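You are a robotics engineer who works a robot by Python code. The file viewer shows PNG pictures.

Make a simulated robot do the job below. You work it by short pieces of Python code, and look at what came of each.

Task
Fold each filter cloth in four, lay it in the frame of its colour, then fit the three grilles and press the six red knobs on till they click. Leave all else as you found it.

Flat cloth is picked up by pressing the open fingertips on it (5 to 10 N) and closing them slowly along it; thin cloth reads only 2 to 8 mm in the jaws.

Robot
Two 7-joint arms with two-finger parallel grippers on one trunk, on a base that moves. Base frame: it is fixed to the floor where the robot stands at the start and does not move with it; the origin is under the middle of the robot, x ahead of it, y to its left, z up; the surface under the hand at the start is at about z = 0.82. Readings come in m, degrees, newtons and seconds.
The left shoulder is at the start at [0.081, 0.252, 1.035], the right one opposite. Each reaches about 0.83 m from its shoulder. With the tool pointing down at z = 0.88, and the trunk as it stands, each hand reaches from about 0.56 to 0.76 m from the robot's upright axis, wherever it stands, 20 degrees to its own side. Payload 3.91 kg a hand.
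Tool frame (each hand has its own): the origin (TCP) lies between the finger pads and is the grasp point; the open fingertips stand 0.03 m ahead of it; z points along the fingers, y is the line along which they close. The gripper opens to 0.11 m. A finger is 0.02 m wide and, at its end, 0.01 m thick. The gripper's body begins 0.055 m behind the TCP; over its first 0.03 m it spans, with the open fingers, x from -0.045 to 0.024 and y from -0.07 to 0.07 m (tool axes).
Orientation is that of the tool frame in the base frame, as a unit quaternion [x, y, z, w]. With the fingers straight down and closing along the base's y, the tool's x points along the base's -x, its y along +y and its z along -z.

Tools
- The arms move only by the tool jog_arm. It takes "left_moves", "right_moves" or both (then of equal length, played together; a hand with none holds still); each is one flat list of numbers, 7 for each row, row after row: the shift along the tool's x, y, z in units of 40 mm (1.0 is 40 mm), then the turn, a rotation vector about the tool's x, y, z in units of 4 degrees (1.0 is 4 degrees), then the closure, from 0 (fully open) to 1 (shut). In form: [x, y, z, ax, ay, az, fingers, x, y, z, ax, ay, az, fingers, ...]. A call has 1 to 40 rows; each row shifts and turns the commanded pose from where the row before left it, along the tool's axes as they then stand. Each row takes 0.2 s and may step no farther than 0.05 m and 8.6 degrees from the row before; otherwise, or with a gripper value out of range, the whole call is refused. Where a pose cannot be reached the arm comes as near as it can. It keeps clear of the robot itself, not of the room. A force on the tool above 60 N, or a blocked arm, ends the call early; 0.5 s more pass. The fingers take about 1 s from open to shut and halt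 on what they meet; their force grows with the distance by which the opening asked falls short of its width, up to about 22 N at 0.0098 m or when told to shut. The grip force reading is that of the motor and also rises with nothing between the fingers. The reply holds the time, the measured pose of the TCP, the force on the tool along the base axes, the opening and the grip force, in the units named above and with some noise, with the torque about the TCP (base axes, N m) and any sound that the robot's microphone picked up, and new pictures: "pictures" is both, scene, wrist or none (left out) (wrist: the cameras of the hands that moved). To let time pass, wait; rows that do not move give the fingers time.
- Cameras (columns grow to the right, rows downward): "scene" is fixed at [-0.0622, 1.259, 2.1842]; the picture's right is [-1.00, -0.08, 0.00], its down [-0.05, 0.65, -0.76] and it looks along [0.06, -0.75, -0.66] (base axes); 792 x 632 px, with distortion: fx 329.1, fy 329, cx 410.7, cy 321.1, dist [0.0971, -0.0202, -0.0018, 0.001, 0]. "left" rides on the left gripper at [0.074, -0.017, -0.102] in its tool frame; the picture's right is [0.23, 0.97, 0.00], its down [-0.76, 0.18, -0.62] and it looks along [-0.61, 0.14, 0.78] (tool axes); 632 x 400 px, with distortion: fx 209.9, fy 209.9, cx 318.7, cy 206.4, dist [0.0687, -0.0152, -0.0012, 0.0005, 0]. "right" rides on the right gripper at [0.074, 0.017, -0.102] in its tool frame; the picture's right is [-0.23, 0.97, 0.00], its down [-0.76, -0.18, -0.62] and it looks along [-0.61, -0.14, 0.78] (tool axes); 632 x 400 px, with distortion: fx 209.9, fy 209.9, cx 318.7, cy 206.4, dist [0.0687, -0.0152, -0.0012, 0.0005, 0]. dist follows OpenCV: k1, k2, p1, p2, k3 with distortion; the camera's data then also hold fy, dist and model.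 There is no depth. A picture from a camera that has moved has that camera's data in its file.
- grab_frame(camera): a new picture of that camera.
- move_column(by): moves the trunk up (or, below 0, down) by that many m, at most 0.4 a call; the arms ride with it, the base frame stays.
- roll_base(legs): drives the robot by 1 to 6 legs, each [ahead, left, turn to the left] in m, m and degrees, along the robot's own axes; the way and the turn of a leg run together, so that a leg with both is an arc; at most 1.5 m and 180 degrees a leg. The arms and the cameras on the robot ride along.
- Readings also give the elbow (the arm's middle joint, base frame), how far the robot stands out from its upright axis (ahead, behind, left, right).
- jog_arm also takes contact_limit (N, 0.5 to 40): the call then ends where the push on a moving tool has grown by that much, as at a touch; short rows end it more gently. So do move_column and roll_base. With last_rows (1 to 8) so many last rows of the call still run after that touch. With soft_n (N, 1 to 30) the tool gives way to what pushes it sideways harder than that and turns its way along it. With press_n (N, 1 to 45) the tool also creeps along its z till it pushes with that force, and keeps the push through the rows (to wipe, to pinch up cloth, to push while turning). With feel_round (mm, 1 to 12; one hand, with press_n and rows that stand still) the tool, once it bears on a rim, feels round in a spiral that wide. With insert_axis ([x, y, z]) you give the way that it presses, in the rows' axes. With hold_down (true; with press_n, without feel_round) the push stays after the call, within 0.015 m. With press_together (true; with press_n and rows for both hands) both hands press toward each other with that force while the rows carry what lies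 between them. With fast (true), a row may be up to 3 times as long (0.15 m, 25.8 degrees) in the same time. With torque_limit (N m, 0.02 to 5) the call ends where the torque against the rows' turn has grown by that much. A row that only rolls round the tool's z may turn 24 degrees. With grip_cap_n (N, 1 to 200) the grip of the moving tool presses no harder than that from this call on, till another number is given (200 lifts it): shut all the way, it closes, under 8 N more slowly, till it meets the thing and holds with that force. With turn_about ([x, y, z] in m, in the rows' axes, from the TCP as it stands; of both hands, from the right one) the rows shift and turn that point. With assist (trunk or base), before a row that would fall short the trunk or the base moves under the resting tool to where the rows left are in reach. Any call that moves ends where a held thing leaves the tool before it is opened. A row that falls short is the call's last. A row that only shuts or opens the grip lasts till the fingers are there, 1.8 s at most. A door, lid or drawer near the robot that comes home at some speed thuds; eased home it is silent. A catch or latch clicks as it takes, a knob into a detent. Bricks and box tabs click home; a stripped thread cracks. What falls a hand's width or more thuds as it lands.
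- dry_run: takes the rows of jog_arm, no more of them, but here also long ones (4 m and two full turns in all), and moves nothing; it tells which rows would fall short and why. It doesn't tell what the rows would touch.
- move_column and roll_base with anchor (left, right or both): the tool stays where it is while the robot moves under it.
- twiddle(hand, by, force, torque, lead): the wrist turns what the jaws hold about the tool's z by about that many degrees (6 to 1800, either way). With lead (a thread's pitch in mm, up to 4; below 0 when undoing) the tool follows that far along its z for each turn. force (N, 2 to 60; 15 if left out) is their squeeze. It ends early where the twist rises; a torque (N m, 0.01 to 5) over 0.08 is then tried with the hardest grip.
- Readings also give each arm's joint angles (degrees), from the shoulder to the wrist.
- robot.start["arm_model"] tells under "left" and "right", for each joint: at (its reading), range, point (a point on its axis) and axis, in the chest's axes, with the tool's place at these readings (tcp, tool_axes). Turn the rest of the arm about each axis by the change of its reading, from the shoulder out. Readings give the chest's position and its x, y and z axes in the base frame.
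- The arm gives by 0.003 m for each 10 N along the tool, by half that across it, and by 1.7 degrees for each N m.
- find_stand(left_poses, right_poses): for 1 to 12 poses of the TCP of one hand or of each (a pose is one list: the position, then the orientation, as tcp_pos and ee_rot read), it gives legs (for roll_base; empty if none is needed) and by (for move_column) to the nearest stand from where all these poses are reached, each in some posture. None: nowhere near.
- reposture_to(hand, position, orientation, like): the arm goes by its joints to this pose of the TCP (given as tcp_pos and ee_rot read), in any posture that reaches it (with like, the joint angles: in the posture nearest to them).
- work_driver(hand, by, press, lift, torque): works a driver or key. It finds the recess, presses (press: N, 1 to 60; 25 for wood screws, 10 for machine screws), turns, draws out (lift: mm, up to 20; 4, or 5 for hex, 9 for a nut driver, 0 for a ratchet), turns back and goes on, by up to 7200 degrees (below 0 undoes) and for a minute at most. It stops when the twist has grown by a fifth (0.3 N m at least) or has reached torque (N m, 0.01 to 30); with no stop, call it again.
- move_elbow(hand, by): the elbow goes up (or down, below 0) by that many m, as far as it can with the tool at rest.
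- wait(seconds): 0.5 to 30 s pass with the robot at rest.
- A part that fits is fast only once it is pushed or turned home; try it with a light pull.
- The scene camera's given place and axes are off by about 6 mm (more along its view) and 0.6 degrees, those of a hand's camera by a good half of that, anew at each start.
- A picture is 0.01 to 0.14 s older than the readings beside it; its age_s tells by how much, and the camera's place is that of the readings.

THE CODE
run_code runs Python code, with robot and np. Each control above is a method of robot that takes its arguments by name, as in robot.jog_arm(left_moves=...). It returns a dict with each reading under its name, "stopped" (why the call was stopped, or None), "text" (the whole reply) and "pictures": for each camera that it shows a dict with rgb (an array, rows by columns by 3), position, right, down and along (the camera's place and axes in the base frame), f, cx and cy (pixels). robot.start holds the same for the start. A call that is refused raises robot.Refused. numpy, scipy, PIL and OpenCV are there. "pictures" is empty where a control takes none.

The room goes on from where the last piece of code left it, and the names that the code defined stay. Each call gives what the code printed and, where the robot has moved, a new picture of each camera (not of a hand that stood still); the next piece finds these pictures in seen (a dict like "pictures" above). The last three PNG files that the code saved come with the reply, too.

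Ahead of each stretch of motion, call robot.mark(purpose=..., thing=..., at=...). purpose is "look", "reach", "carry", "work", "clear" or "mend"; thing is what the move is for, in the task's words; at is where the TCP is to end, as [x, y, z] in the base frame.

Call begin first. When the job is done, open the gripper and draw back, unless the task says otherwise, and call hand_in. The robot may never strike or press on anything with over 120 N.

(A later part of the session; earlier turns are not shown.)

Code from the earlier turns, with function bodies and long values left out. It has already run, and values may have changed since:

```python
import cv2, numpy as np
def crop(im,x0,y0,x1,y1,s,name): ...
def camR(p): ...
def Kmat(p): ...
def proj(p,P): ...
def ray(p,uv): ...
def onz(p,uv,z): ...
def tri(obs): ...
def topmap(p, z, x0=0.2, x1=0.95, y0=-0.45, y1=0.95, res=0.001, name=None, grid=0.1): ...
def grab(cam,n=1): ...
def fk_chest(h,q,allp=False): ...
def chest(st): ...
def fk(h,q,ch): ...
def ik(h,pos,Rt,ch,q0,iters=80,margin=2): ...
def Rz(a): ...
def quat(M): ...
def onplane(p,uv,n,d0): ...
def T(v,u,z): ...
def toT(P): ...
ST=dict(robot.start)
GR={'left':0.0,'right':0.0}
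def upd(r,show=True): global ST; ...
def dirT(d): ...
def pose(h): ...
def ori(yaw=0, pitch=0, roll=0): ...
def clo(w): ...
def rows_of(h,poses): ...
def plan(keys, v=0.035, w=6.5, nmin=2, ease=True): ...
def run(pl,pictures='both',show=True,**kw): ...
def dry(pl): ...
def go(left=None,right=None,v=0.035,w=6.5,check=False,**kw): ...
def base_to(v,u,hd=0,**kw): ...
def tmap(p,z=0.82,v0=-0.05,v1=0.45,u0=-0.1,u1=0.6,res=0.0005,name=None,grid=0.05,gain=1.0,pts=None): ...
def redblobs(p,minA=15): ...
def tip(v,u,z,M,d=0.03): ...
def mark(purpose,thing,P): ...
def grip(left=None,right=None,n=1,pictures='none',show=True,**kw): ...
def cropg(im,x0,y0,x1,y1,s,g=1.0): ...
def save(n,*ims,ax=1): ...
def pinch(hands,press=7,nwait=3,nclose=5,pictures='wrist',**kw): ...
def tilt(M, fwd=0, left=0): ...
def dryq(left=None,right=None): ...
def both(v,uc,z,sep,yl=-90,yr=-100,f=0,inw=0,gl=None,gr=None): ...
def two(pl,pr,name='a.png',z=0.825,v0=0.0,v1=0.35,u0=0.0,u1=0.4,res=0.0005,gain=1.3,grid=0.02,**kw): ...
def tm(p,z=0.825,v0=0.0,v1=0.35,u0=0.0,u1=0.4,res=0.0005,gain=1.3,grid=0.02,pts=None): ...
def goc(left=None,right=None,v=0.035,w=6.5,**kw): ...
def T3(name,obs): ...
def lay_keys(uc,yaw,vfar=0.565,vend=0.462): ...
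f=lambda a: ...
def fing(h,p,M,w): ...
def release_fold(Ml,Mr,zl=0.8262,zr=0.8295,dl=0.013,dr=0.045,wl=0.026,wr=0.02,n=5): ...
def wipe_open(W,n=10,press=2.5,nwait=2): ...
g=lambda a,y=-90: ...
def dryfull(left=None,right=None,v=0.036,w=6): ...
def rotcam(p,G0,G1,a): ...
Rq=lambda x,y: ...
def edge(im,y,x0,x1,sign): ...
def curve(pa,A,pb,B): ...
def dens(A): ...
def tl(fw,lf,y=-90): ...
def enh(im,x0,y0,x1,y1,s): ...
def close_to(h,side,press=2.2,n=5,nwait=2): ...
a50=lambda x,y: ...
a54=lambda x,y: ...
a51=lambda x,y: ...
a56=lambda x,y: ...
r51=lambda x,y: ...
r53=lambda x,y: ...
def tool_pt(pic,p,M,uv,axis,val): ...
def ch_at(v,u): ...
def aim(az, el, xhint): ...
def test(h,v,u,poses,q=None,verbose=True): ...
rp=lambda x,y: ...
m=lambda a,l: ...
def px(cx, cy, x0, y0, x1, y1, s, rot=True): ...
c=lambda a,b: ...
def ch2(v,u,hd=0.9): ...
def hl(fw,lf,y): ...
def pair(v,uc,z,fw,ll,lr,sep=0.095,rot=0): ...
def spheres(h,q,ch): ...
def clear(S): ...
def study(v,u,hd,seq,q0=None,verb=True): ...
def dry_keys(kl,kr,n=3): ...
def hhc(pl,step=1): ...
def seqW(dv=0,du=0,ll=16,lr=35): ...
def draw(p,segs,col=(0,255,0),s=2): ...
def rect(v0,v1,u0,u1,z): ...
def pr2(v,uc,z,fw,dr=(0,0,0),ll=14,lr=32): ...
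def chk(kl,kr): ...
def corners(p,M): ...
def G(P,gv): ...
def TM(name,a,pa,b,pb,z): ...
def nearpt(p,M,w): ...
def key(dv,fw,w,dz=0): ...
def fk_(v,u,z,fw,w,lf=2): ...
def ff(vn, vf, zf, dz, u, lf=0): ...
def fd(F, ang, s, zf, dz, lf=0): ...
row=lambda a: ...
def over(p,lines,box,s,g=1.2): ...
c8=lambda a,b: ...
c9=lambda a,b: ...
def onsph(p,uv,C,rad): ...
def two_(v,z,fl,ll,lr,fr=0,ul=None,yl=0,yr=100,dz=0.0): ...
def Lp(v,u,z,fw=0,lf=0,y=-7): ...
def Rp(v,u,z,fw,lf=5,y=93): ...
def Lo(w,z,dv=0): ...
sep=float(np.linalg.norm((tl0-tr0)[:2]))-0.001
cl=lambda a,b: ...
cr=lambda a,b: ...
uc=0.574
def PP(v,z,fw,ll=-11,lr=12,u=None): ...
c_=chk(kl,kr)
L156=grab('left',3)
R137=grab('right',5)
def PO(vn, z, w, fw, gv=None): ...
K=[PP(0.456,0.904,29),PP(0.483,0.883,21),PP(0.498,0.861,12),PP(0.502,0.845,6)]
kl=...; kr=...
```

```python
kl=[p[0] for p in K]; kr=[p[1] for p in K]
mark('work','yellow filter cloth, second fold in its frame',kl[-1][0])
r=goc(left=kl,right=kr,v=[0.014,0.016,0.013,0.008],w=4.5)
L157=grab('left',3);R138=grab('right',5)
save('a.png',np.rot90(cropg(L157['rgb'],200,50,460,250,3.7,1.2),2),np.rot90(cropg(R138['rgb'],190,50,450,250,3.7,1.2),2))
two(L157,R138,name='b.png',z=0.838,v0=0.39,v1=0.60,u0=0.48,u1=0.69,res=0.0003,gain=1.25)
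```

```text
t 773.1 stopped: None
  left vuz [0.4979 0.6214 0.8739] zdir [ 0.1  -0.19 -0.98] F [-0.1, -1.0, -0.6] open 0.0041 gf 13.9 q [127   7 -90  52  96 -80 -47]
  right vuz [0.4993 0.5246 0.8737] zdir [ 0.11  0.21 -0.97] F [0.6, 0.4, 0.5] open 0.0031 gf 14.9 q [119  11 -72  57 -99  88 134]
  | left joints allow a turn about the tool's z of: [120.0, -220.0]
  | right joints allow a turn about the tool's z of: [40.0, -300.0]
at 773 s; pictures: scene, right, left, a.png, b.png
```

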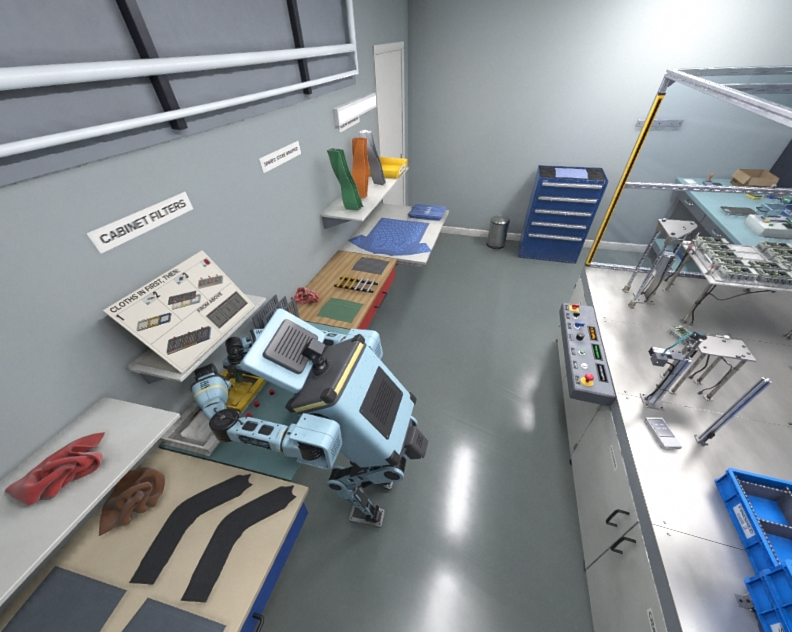

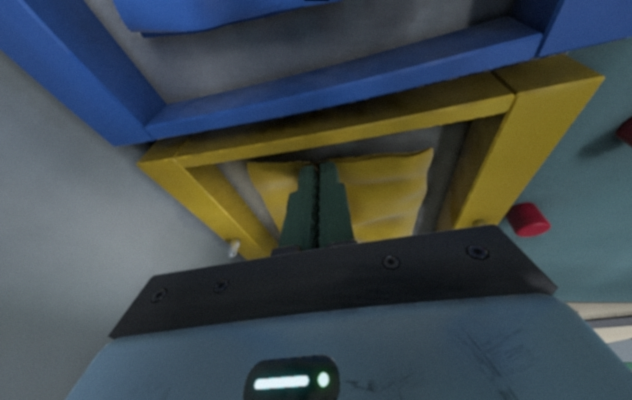

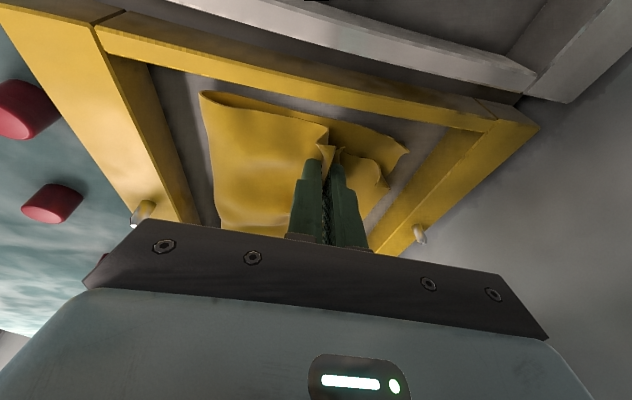

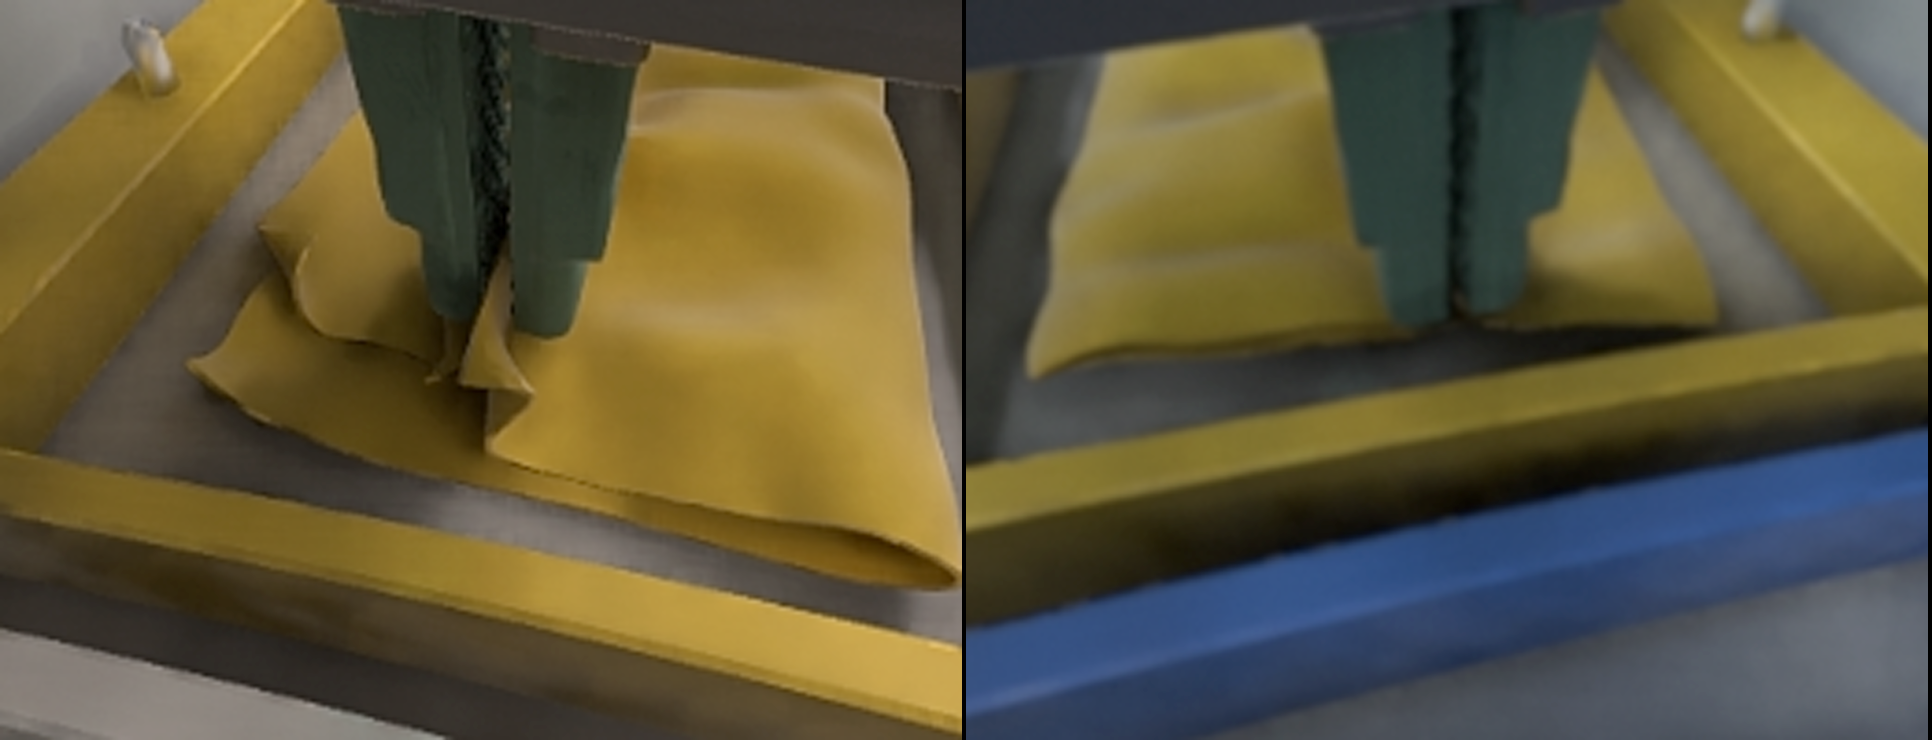

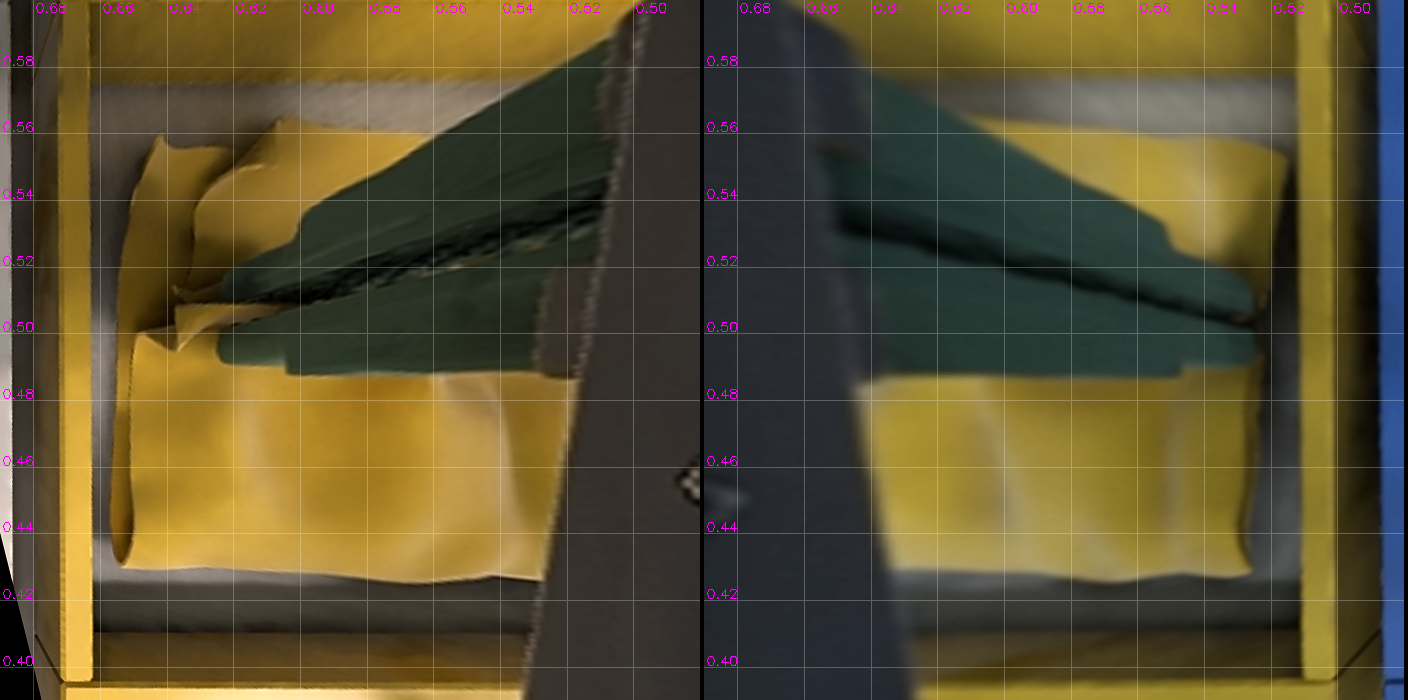

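```python
K1=[PO(0.498,0.8415,0.003,4.5,1.0),PO(0.4975,0.8385,0.003,3,1.0)]
mark('work','yellow filter cloth, smooth its end flat',PO(0.4975,0.8385,0.05,3)[0][0])
r=goc(left=[p[0] for p in K1],right=[p[1] for p in K1],v=0.004,w=2,pictures='none')
K2=[PO(0.4975,0.8385,0.018,2.5),PO(0.4975,0.8385,0.034,2.5),PO(0.4975,0.8385,0.05,3)]
pl=plan({'left':[p[0] for p in K2],'right':[p[1] for p in K2]},0.003,3)
for h in pl: pl[h]=[(pose(h)[0],pose(h)[1],1.0)]*2+pl[h]
print(len(pl['left']))
r=run(pl,press_n=3.5)
L158=grab('left',3);R139=grab('right',5)
save('a.png',np.rot90(cropg(L158['rgb'],200,50,460,250,3.7,1.2),2),np.rot90(cropg(R139['rgb'],190,50,450,250,3.7,1.2),2))
two(L158,R139,name='b.png',z=0.838,v0=0.39,v1=0.60,u0=0.48,u1=0.69,res=0.0003,gain=1.25)
```

```text
t 774.3 stopped: None
  left vuz [0.4976 0.6232 0.8683] zdir [ 0.05 -0.2  -0.98] F [0.1, -2.0, 0.7] open 0.0041 gf 14.0 q [126   6 -89  47  97 -83 -50]
  right vuz [0.4977 0.5256 0.8698] zdir [ 0.05  0.21 -0.98] F [0.9, 0.7, 3.5] open 0.0031 gf 15.2 q [119  10 -72  53 -98  90 132]
  | left joints allow a turn about the tool's z of: [120.0, -220.0]
  | right joints allow a turn about the tool's z of: [40.0, -300.0]
12
t 778.4 stopped: None
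  left vuz [0.5212 0.623  0.8678] zdir [ 0.05 -0.19 -0.98] F [0.8, -0.3, 3.2] open 0.0503 gf 0.0 q [126  -2 -88  30  97 -84 -59]
  right vuz [0.5211 0.5248 0.8656] zdir [ 0.04  0.2  -0.98] F [-0.4, -0.1, 3.7] open 0.0479 gf 0.1 q [120   4 -72  39 -98  89 124]
  | left joints allow a turn about the tool's z of: [110.0, -230.0]
  | right joints allow a turn about the tool's z of: [40.0, -290.0]
at 778 s; pictures: scene, right, left, a.png, b.png
```

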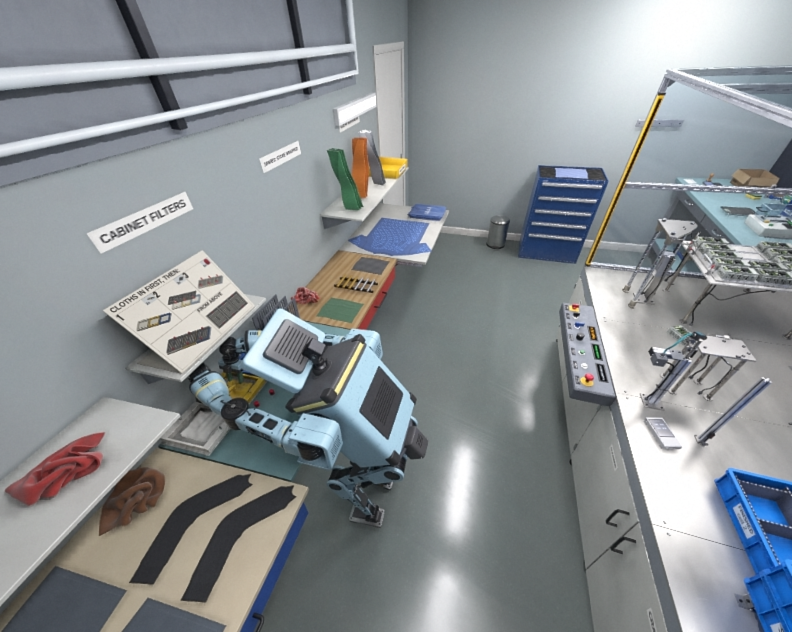

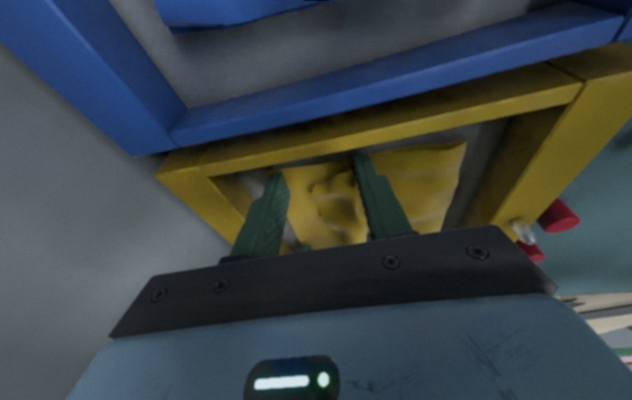

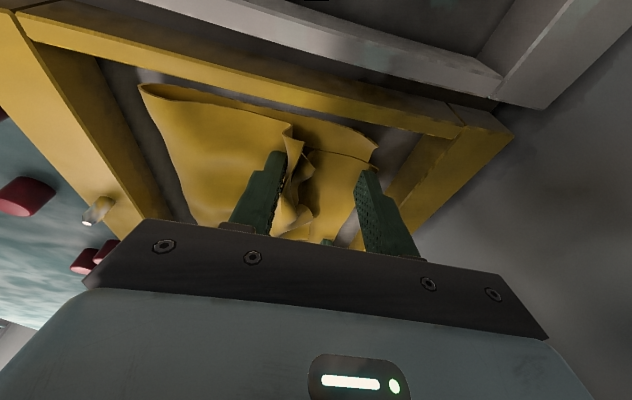

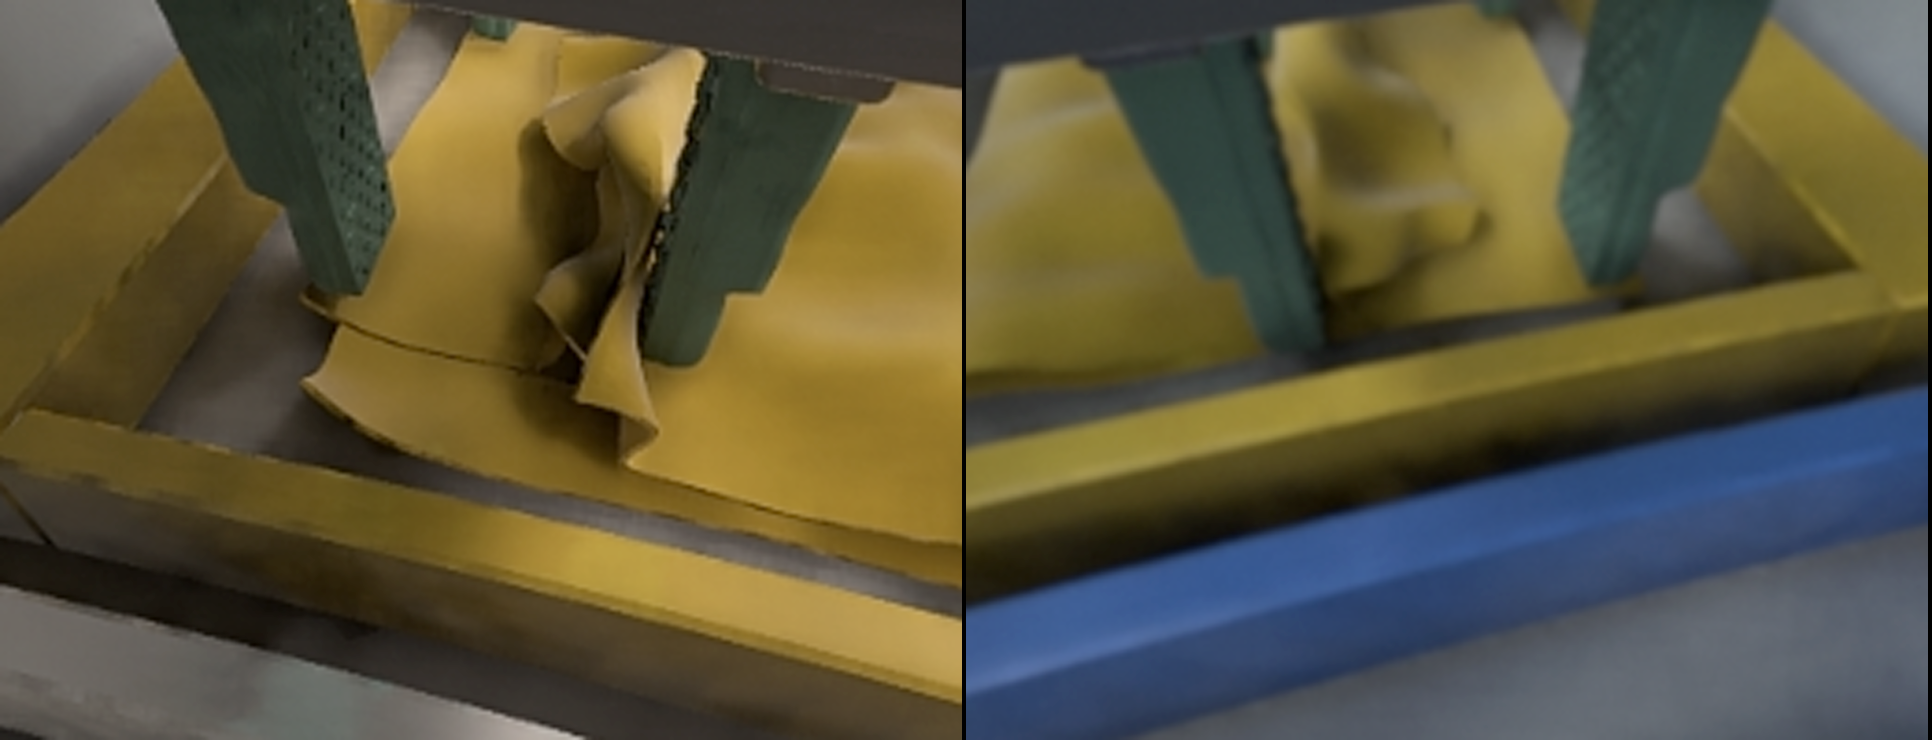

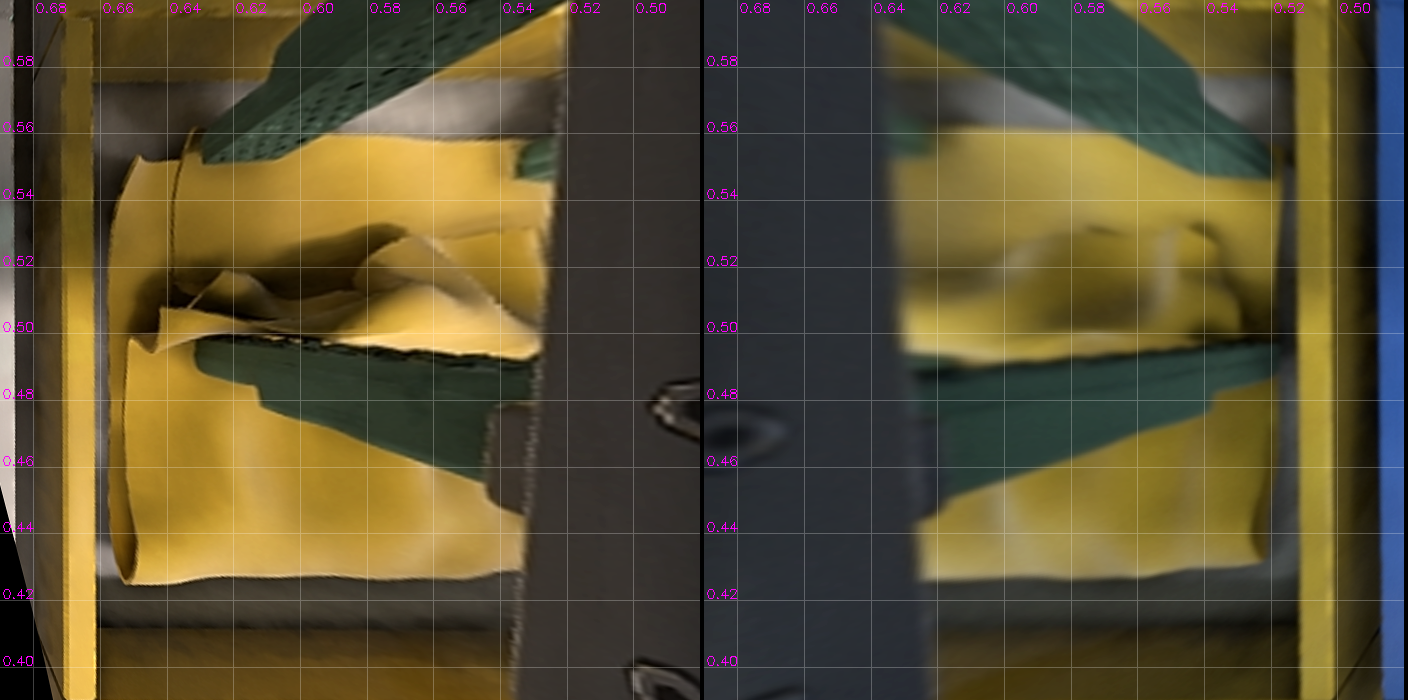

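```python
Ml=hl(4,-9,-90)
kl=[(pose('left')[0]+[0,0,0.022],Ml,clo(0.048)),(tip(0.509,0.618,0.882,Ml),Ml,clo(0.016))]
print(chk(kl,[(None,)]*2),dryfull(left=kl))
mark('work','yellow filter cloth, smooth its end flat',kl[-1][0])
r=goc(left=kl,v=[0.012,0.008])
L159=grab('left',4);R140=grab('right',5)
save('a.png',np.rot90(cropg(L159['rgb'],250,70,410,230,6.5,1.25),2),np.rot90(cropg(R140['rgb'],250,120,400,260,6,1.25),2))
two(L159,R140,name='b.png',z=0.84,v0=0.45,v1=0.58,u0=0.50,u1=0.68,res=0.0002,gain=1.25)
```

```text
((0.029, 'wall9'), (0.028, 'wall10'), 0.035) (3, 'every row is in reach')
t 780.6 stopped: None
  left vuz [0.5066 0.6211 0.9094] zdir [ 0.07 -0.15 -0.99] F [-0.2, -0.2, -0.9] open 0.016 gf 0.0 q [130   2 -87  41  95 -88 -52]
  right vuz [0.521  0.5252 0.8656] zdir [ 0.04  0.2  -0.98] F [-0.2, 0.0, 4.1] open 0.0503 gf 0.5 q [120   4 -72  39 -98  89 124]
  | left joints allow a turn about the tool's z of: [120.0, -220.0]
at 781 s; pictures: scene, left, a.png, b.png
```

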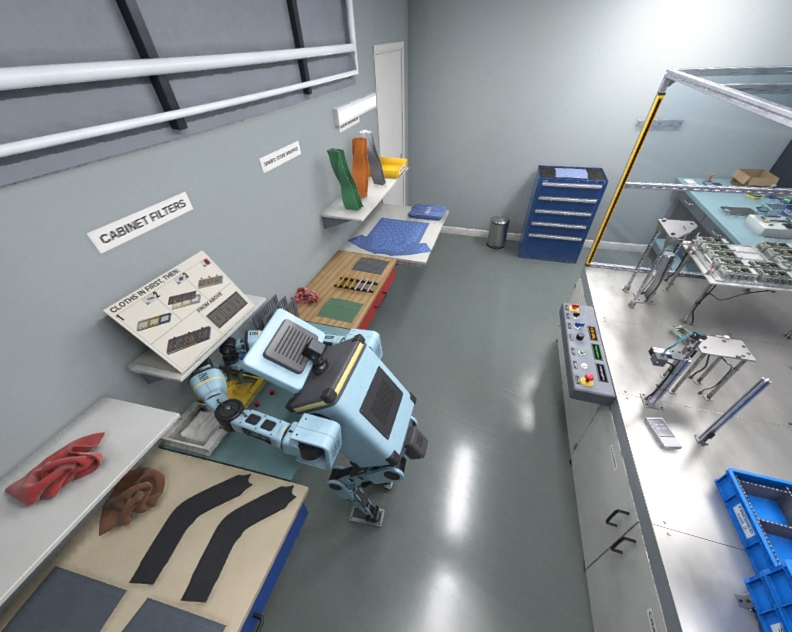

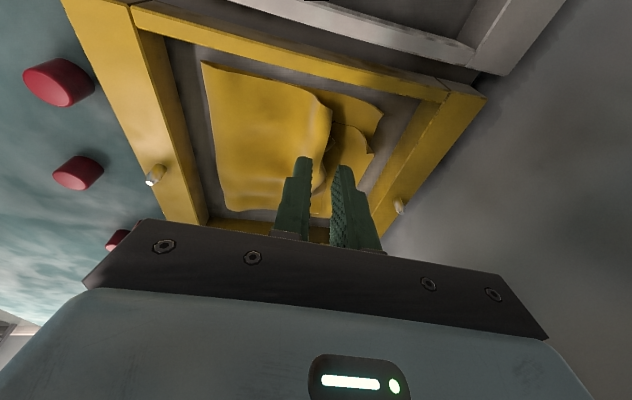

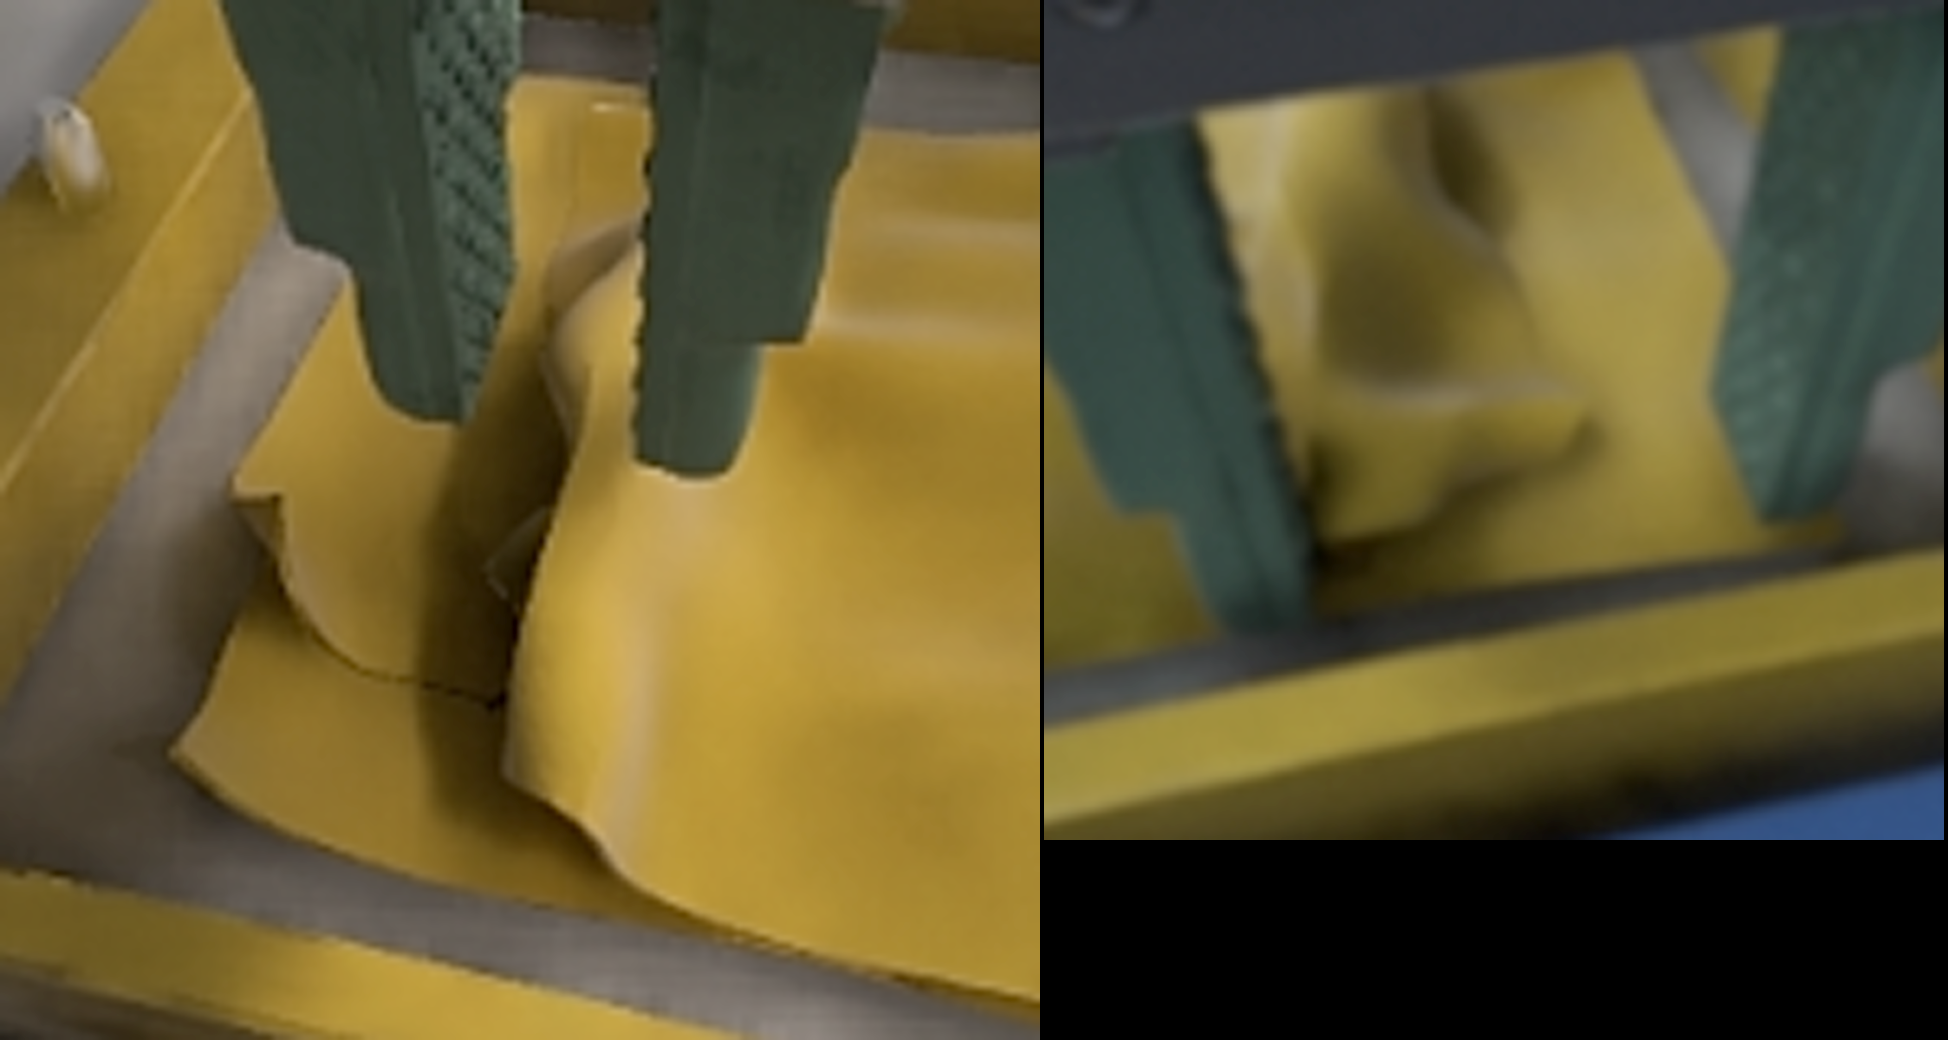

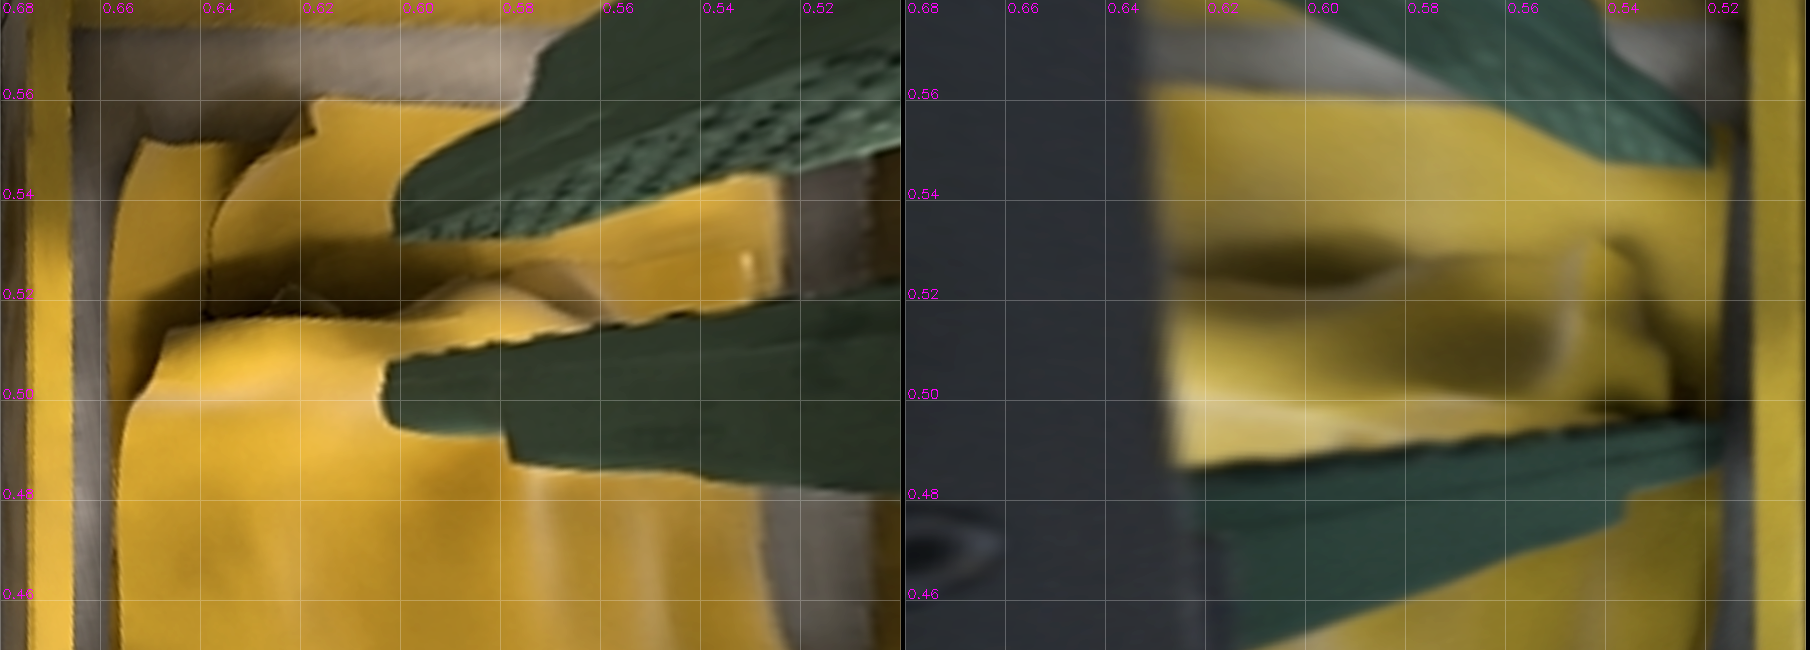

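```python
import inspect, linecache
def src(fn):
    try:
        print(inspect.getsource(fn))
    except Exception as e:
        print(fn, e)
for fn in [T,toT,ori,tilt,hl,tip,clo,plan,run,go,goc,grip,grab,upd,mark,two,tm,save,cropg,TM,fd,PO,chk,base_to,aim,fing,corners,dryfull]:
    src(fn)
```

```text
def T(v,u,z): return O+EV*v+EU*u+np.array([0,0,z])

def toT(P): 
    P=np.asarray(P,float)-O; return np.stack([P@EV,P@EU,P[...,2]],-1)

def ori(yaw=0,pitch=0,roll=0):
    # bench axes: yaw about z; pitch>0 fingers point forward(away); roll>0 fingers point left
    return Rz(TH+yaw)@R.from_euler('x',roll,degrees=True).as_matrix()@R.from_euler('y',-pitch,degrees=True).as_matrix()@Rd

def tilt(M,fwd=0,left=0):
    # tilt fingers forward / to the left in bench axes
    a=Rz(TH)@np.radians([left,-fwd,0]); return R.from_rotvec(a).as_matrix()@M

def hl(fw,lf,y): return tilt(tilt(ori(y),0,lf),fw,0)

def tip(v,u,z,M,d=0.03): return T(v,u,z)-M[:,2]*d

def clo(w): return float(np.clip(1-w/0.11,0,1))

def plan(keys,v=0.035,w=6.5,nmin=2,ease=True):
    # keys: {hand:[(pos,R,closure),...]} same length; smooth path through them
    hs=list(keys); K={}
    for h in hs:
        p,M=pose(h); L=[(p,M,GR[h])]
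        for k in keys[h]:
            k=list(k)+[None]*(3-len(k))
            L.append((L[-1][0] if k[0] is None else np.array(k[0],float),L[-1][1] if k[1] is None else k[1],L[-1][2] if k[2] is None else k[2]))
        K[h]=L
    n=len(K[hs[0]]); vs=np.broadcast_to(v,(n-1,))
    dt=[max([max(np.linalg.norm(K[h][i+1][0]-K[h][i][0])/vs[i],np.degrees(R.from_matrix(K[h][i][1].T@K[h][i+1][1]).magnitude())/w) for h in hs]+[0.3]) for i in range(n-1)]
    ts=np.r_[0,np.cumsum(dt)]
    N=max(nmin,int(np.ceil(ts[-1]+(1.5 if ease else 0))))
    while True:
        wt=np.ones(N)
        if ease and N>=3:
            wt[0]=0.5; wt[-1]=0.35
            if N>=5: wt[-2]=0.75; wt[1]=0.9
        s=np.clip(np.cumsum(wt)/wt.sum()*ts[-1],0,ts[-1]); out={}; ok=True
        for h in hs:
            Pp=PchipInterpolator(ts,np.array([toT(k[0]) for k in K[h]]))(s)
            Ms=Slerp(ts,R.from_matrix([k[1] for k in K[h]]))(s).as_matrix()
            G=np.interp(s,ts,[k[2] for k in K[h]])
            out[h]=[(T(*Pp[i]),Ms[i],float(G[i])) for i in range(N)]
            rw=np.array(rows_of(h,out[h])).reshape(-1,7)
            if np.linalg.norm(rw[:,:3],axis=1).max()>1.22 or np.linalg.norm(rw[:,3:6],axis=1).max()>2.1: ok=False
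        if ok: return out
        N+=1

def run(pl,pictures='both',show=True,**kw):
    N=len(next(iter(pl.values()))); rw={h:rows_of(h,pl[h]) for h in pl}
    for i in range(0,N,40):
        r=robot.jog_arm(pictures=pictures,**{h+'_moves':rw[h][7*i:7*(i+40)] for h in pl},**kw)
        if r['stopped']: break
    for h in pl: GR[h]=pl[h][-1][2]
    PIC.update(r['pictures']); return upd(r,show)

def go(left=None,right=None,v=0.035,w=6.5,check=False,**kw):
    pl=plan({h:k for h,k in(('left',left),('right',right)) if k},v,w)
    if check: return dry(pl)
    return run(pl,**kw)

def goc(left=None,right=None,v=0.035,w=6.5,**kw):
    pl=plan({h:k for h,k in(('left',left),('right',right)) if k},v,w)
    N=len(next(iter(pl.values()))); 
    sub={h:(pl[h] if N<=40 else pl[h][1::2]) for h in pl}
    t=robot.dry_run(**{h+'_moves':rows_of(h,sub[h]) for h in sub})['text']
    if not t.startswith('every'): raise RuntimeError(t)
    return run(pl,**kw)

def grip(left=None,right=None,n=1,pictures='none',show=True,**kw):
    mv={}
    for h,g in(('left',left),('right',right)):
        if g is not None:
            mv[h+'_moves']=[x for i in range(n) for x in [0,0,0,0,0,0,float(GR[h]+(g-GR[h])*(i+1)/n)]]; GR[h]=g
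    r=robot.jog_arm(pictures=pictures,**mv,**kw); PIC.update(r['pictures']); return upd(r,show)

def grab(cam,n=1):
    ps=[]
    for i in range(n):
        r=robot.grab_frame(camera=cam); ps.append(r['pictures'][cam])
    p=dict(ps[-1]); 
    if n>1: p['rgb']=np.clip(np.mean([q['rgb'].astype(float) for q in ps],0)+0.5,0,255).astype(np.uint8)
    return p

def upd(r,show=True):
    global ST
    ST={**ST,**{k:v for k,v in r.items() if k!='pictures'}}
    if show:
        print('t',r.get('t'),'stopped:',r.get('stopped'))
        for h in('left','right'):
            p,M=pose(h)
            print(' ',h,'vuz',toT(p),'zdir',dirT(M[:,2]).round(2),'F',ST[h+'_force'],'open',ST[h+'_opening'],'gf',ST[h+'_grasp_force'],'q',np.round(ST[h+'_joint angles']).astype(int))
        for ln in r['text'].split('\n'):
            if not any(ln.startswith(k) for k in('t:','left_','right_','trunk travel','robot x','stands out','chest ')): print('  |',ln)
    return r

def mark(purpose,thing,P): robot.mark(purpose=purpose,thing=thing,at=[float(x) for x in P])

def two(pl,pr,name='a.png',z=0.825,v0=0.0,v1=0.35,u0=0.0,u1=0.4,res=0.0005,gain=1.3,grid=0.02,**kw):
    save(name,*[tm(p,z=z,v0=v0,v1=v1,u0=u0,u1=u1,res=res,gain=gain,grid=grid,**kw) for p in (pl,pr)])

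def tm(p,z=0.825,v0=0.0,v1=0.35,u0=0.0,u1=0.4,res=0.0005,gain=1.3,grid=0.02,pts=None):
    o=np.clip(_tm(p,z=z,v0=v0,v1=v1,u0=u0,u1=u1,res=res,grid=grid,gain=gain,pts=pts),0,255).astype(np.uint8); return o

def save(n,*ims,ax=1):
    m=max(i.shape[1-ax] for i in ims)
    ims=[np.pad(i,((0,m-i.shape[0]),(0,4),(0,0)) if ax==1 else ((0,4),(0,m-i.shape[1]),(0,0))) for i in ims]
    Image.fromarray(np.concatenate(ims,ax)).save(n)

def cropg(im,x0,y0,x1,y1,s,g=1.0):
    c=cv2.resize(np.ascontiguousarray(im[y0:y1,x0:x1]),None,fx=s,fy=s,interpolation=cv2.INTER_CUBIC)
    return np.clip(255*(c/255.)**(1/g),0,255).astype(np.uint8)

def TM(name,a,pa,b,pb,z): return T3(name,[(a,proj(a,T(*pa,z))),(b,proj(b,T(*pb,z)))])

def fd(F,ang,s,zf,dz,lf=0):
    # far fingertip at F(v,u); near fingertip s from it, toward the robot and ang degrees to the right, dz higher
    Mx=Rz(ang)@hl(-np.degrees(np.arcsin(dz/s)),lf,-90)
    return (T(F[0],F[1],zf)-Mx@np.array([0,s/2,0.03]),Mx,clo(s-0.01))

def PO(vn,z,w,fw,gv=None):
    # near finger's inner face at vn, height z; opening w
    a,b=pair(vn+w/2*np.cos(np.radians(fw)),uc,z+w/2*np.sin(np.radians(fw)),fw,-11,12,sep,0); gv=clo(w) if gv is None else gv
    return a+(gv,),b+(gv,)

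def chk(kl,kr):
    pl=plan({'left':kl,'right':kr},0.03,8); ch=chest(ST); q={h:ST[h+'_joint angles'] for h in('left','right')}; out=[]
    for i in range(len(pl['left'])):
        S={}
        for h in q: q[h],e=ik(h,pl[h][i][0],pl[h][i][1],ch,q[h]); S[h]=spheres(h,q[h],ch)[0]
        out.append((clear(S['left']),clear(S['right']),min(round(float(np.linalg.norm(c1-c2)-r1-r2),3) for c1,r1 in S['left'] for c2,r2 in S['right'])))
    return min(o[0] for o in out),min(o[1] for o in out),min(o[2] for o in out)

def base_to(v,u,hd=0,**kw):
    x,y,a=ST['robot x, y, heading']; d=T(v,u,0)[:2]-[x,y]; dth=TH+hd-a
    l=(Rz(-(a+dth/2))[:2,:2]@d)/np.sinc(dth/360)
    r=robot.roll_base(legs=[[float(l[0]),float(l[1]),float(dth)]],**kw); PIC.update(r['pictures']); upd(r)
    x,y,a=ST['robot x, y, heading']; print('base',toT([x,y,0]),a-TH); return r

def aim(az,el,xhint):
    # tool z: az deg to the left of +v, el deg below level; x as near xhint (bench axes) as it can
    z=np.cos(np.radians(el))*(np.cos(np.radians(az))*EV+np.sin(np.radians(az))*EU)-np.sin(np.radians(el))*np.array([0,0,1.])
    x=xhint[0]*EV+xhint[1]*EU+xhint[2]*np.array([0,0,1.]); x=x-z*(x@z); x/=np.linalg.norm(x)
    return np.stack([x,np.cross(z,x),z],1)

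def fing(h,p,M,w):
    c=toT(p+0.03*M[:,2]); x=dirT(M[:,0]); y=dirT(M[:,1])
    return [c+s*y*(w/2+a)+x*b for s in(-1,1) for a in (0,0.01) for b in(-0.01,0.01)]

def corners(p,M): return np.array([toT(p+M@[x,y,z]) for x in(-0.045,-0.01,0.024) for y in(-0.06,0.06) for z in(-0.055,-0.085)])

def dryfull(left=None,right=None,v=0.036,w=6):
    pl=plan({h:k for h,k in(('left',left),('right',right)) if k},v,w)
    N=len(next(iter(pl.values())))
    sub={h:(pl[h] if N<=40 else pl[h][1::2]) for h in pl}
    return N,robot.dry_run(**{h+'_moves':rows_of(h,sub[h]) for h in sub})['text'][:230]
at 781 s; pictures: none, as the robot has not moved
```

```python
L160=grab('left',4); R141=grab('right',4); SC=grab('scene',3)
upd(robot.grab_frame(camera='left')) if False else None
for h in('left','right'):
    p,M=pose(h); print(h,toT(p),dirT(M[:,0]).round(2),dirT(M[:,1]).round(2),dirT(M[:,2]).round(2),ST[h+'_opening'],GR[h])
print(toT(L160['position']),toT(R141['position']))
save('a.png',cropg(L160['rgb'],0,0,632,400,2,1.2))
save('b.png',cropg(R141['rgb'],0,0,632,400,2,1.2))
two(L160,R141,'c.png',z=0.842,v0=0.38,v1=0.62,u0=0.48,u1=0.70,res=0.0004)
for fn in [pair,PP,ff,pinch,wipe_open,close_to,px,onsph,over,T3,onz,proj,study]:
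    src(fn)
```

```text
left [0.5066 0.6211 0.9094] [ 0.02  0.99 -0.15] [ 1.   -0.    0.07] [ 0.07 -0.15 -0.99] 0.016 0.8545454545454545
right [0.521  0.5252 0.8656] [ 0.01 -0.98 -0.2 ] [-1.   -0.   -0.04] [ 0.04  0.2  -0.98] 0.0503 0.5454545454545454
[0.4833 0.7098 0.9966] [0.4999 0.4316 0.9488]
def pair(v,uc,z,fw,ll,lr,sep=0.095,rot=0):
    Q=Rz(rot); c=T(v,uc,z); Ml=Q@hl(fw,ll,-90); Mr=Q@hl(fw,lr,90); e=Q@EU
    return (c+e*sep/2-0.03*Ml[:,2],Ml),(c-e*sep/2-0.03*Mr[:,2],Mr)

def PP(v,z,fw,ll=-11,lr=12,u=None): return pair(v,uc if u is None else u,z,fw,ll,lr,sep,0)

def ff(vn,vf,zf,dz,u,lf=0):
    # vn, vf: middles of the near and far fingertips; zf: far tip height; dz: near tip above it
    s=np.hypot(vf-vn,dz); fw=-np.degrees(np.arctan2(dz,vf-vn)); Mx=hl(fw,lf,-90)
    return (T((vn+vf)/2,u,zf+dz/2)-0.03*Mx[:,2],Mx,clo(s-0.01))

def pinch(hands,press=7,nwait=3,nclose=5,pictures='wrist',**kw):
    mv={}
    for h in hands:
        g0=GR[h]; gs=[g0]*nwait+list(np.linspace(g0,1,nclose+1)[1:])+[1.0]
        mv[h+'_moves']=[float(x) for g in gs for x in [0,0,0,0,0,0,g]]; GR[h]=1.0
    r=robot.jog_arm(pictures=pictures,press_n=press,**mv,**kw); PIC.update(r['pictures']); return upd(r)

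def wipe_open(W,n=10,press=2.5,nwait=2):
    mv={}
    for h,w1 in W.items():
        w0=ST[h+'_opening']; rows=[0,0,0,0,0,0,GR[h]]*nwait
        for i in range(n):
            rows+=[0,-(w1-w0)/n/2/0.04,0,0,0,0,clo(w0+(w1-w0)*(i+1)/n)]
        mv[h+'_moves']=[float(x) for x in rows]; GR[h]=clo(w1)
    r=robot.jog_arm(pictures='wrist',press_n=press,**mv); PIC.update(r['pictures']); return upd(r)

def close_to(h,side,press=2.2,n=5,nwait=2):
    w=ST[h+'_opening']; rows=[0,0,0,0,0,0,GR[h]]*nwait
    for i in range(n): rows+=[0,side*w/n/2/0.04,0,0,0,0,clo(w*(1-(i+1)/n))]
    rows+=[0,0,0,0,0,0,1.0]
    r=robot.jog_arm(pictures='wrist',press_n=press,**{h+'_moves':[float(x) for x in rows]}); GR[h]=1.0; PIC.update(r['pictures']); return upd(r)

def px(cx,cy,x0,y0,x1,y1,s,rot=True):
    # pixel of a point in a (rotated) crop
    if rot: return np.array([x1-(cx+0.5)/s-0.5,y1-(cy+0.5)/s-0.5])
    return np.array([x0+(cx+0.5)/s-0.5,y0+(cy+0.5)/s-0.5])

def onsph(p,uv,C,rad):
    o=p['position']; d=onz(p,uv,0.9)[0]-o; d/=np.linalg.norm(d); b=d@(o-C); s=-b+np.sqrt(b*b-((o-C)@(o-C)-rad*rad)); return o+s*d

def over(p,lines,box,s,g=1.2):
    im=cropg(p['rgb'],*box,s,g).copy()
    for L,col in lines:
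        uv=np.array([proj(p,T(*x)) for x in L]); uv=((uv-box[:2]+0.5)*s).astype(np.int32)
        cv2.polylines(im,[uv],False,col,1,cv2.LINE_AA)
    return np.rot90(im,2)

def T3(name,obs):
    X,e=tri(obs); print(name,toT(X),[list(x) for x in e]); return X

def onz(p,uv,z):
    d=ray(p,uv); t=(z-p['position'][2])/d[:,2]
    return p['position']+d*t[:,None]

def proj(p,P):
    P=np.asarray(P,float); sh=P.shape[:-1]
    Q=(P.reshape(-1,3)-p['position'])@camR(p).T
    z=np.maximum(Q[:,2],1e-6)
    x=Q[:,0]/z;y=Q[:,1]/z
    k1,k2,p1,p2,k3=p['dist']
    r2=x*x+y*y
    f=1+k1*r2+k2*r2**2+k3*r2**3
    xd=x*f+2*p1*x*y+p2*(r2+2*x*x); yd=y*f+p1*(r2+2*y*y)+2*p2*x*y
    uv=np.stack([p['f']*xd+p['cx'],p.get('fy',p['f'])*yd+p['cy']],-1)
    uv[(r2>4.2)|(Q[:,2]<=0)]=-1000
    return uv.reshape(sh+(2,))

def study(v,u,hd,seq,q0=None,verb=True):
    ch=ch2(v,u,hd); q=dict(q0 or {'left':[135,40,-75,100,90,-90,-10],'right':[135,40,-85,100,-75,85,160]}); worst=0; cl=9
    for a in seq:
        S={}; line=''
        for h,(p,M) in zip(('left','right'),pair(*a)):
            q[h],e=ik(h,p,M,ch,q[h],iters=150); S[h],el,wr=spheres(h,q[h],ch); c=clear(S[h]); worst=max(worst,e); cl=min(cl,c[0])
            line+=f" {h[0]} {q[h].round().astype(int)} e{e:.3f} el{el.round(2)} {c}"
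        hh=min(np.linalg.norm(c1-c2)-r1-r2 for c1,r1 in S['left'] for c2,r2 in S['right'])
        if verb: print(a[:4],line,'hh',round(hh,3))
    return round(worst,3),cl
at 781 s; pictures: a.png, b.png, c.png
```

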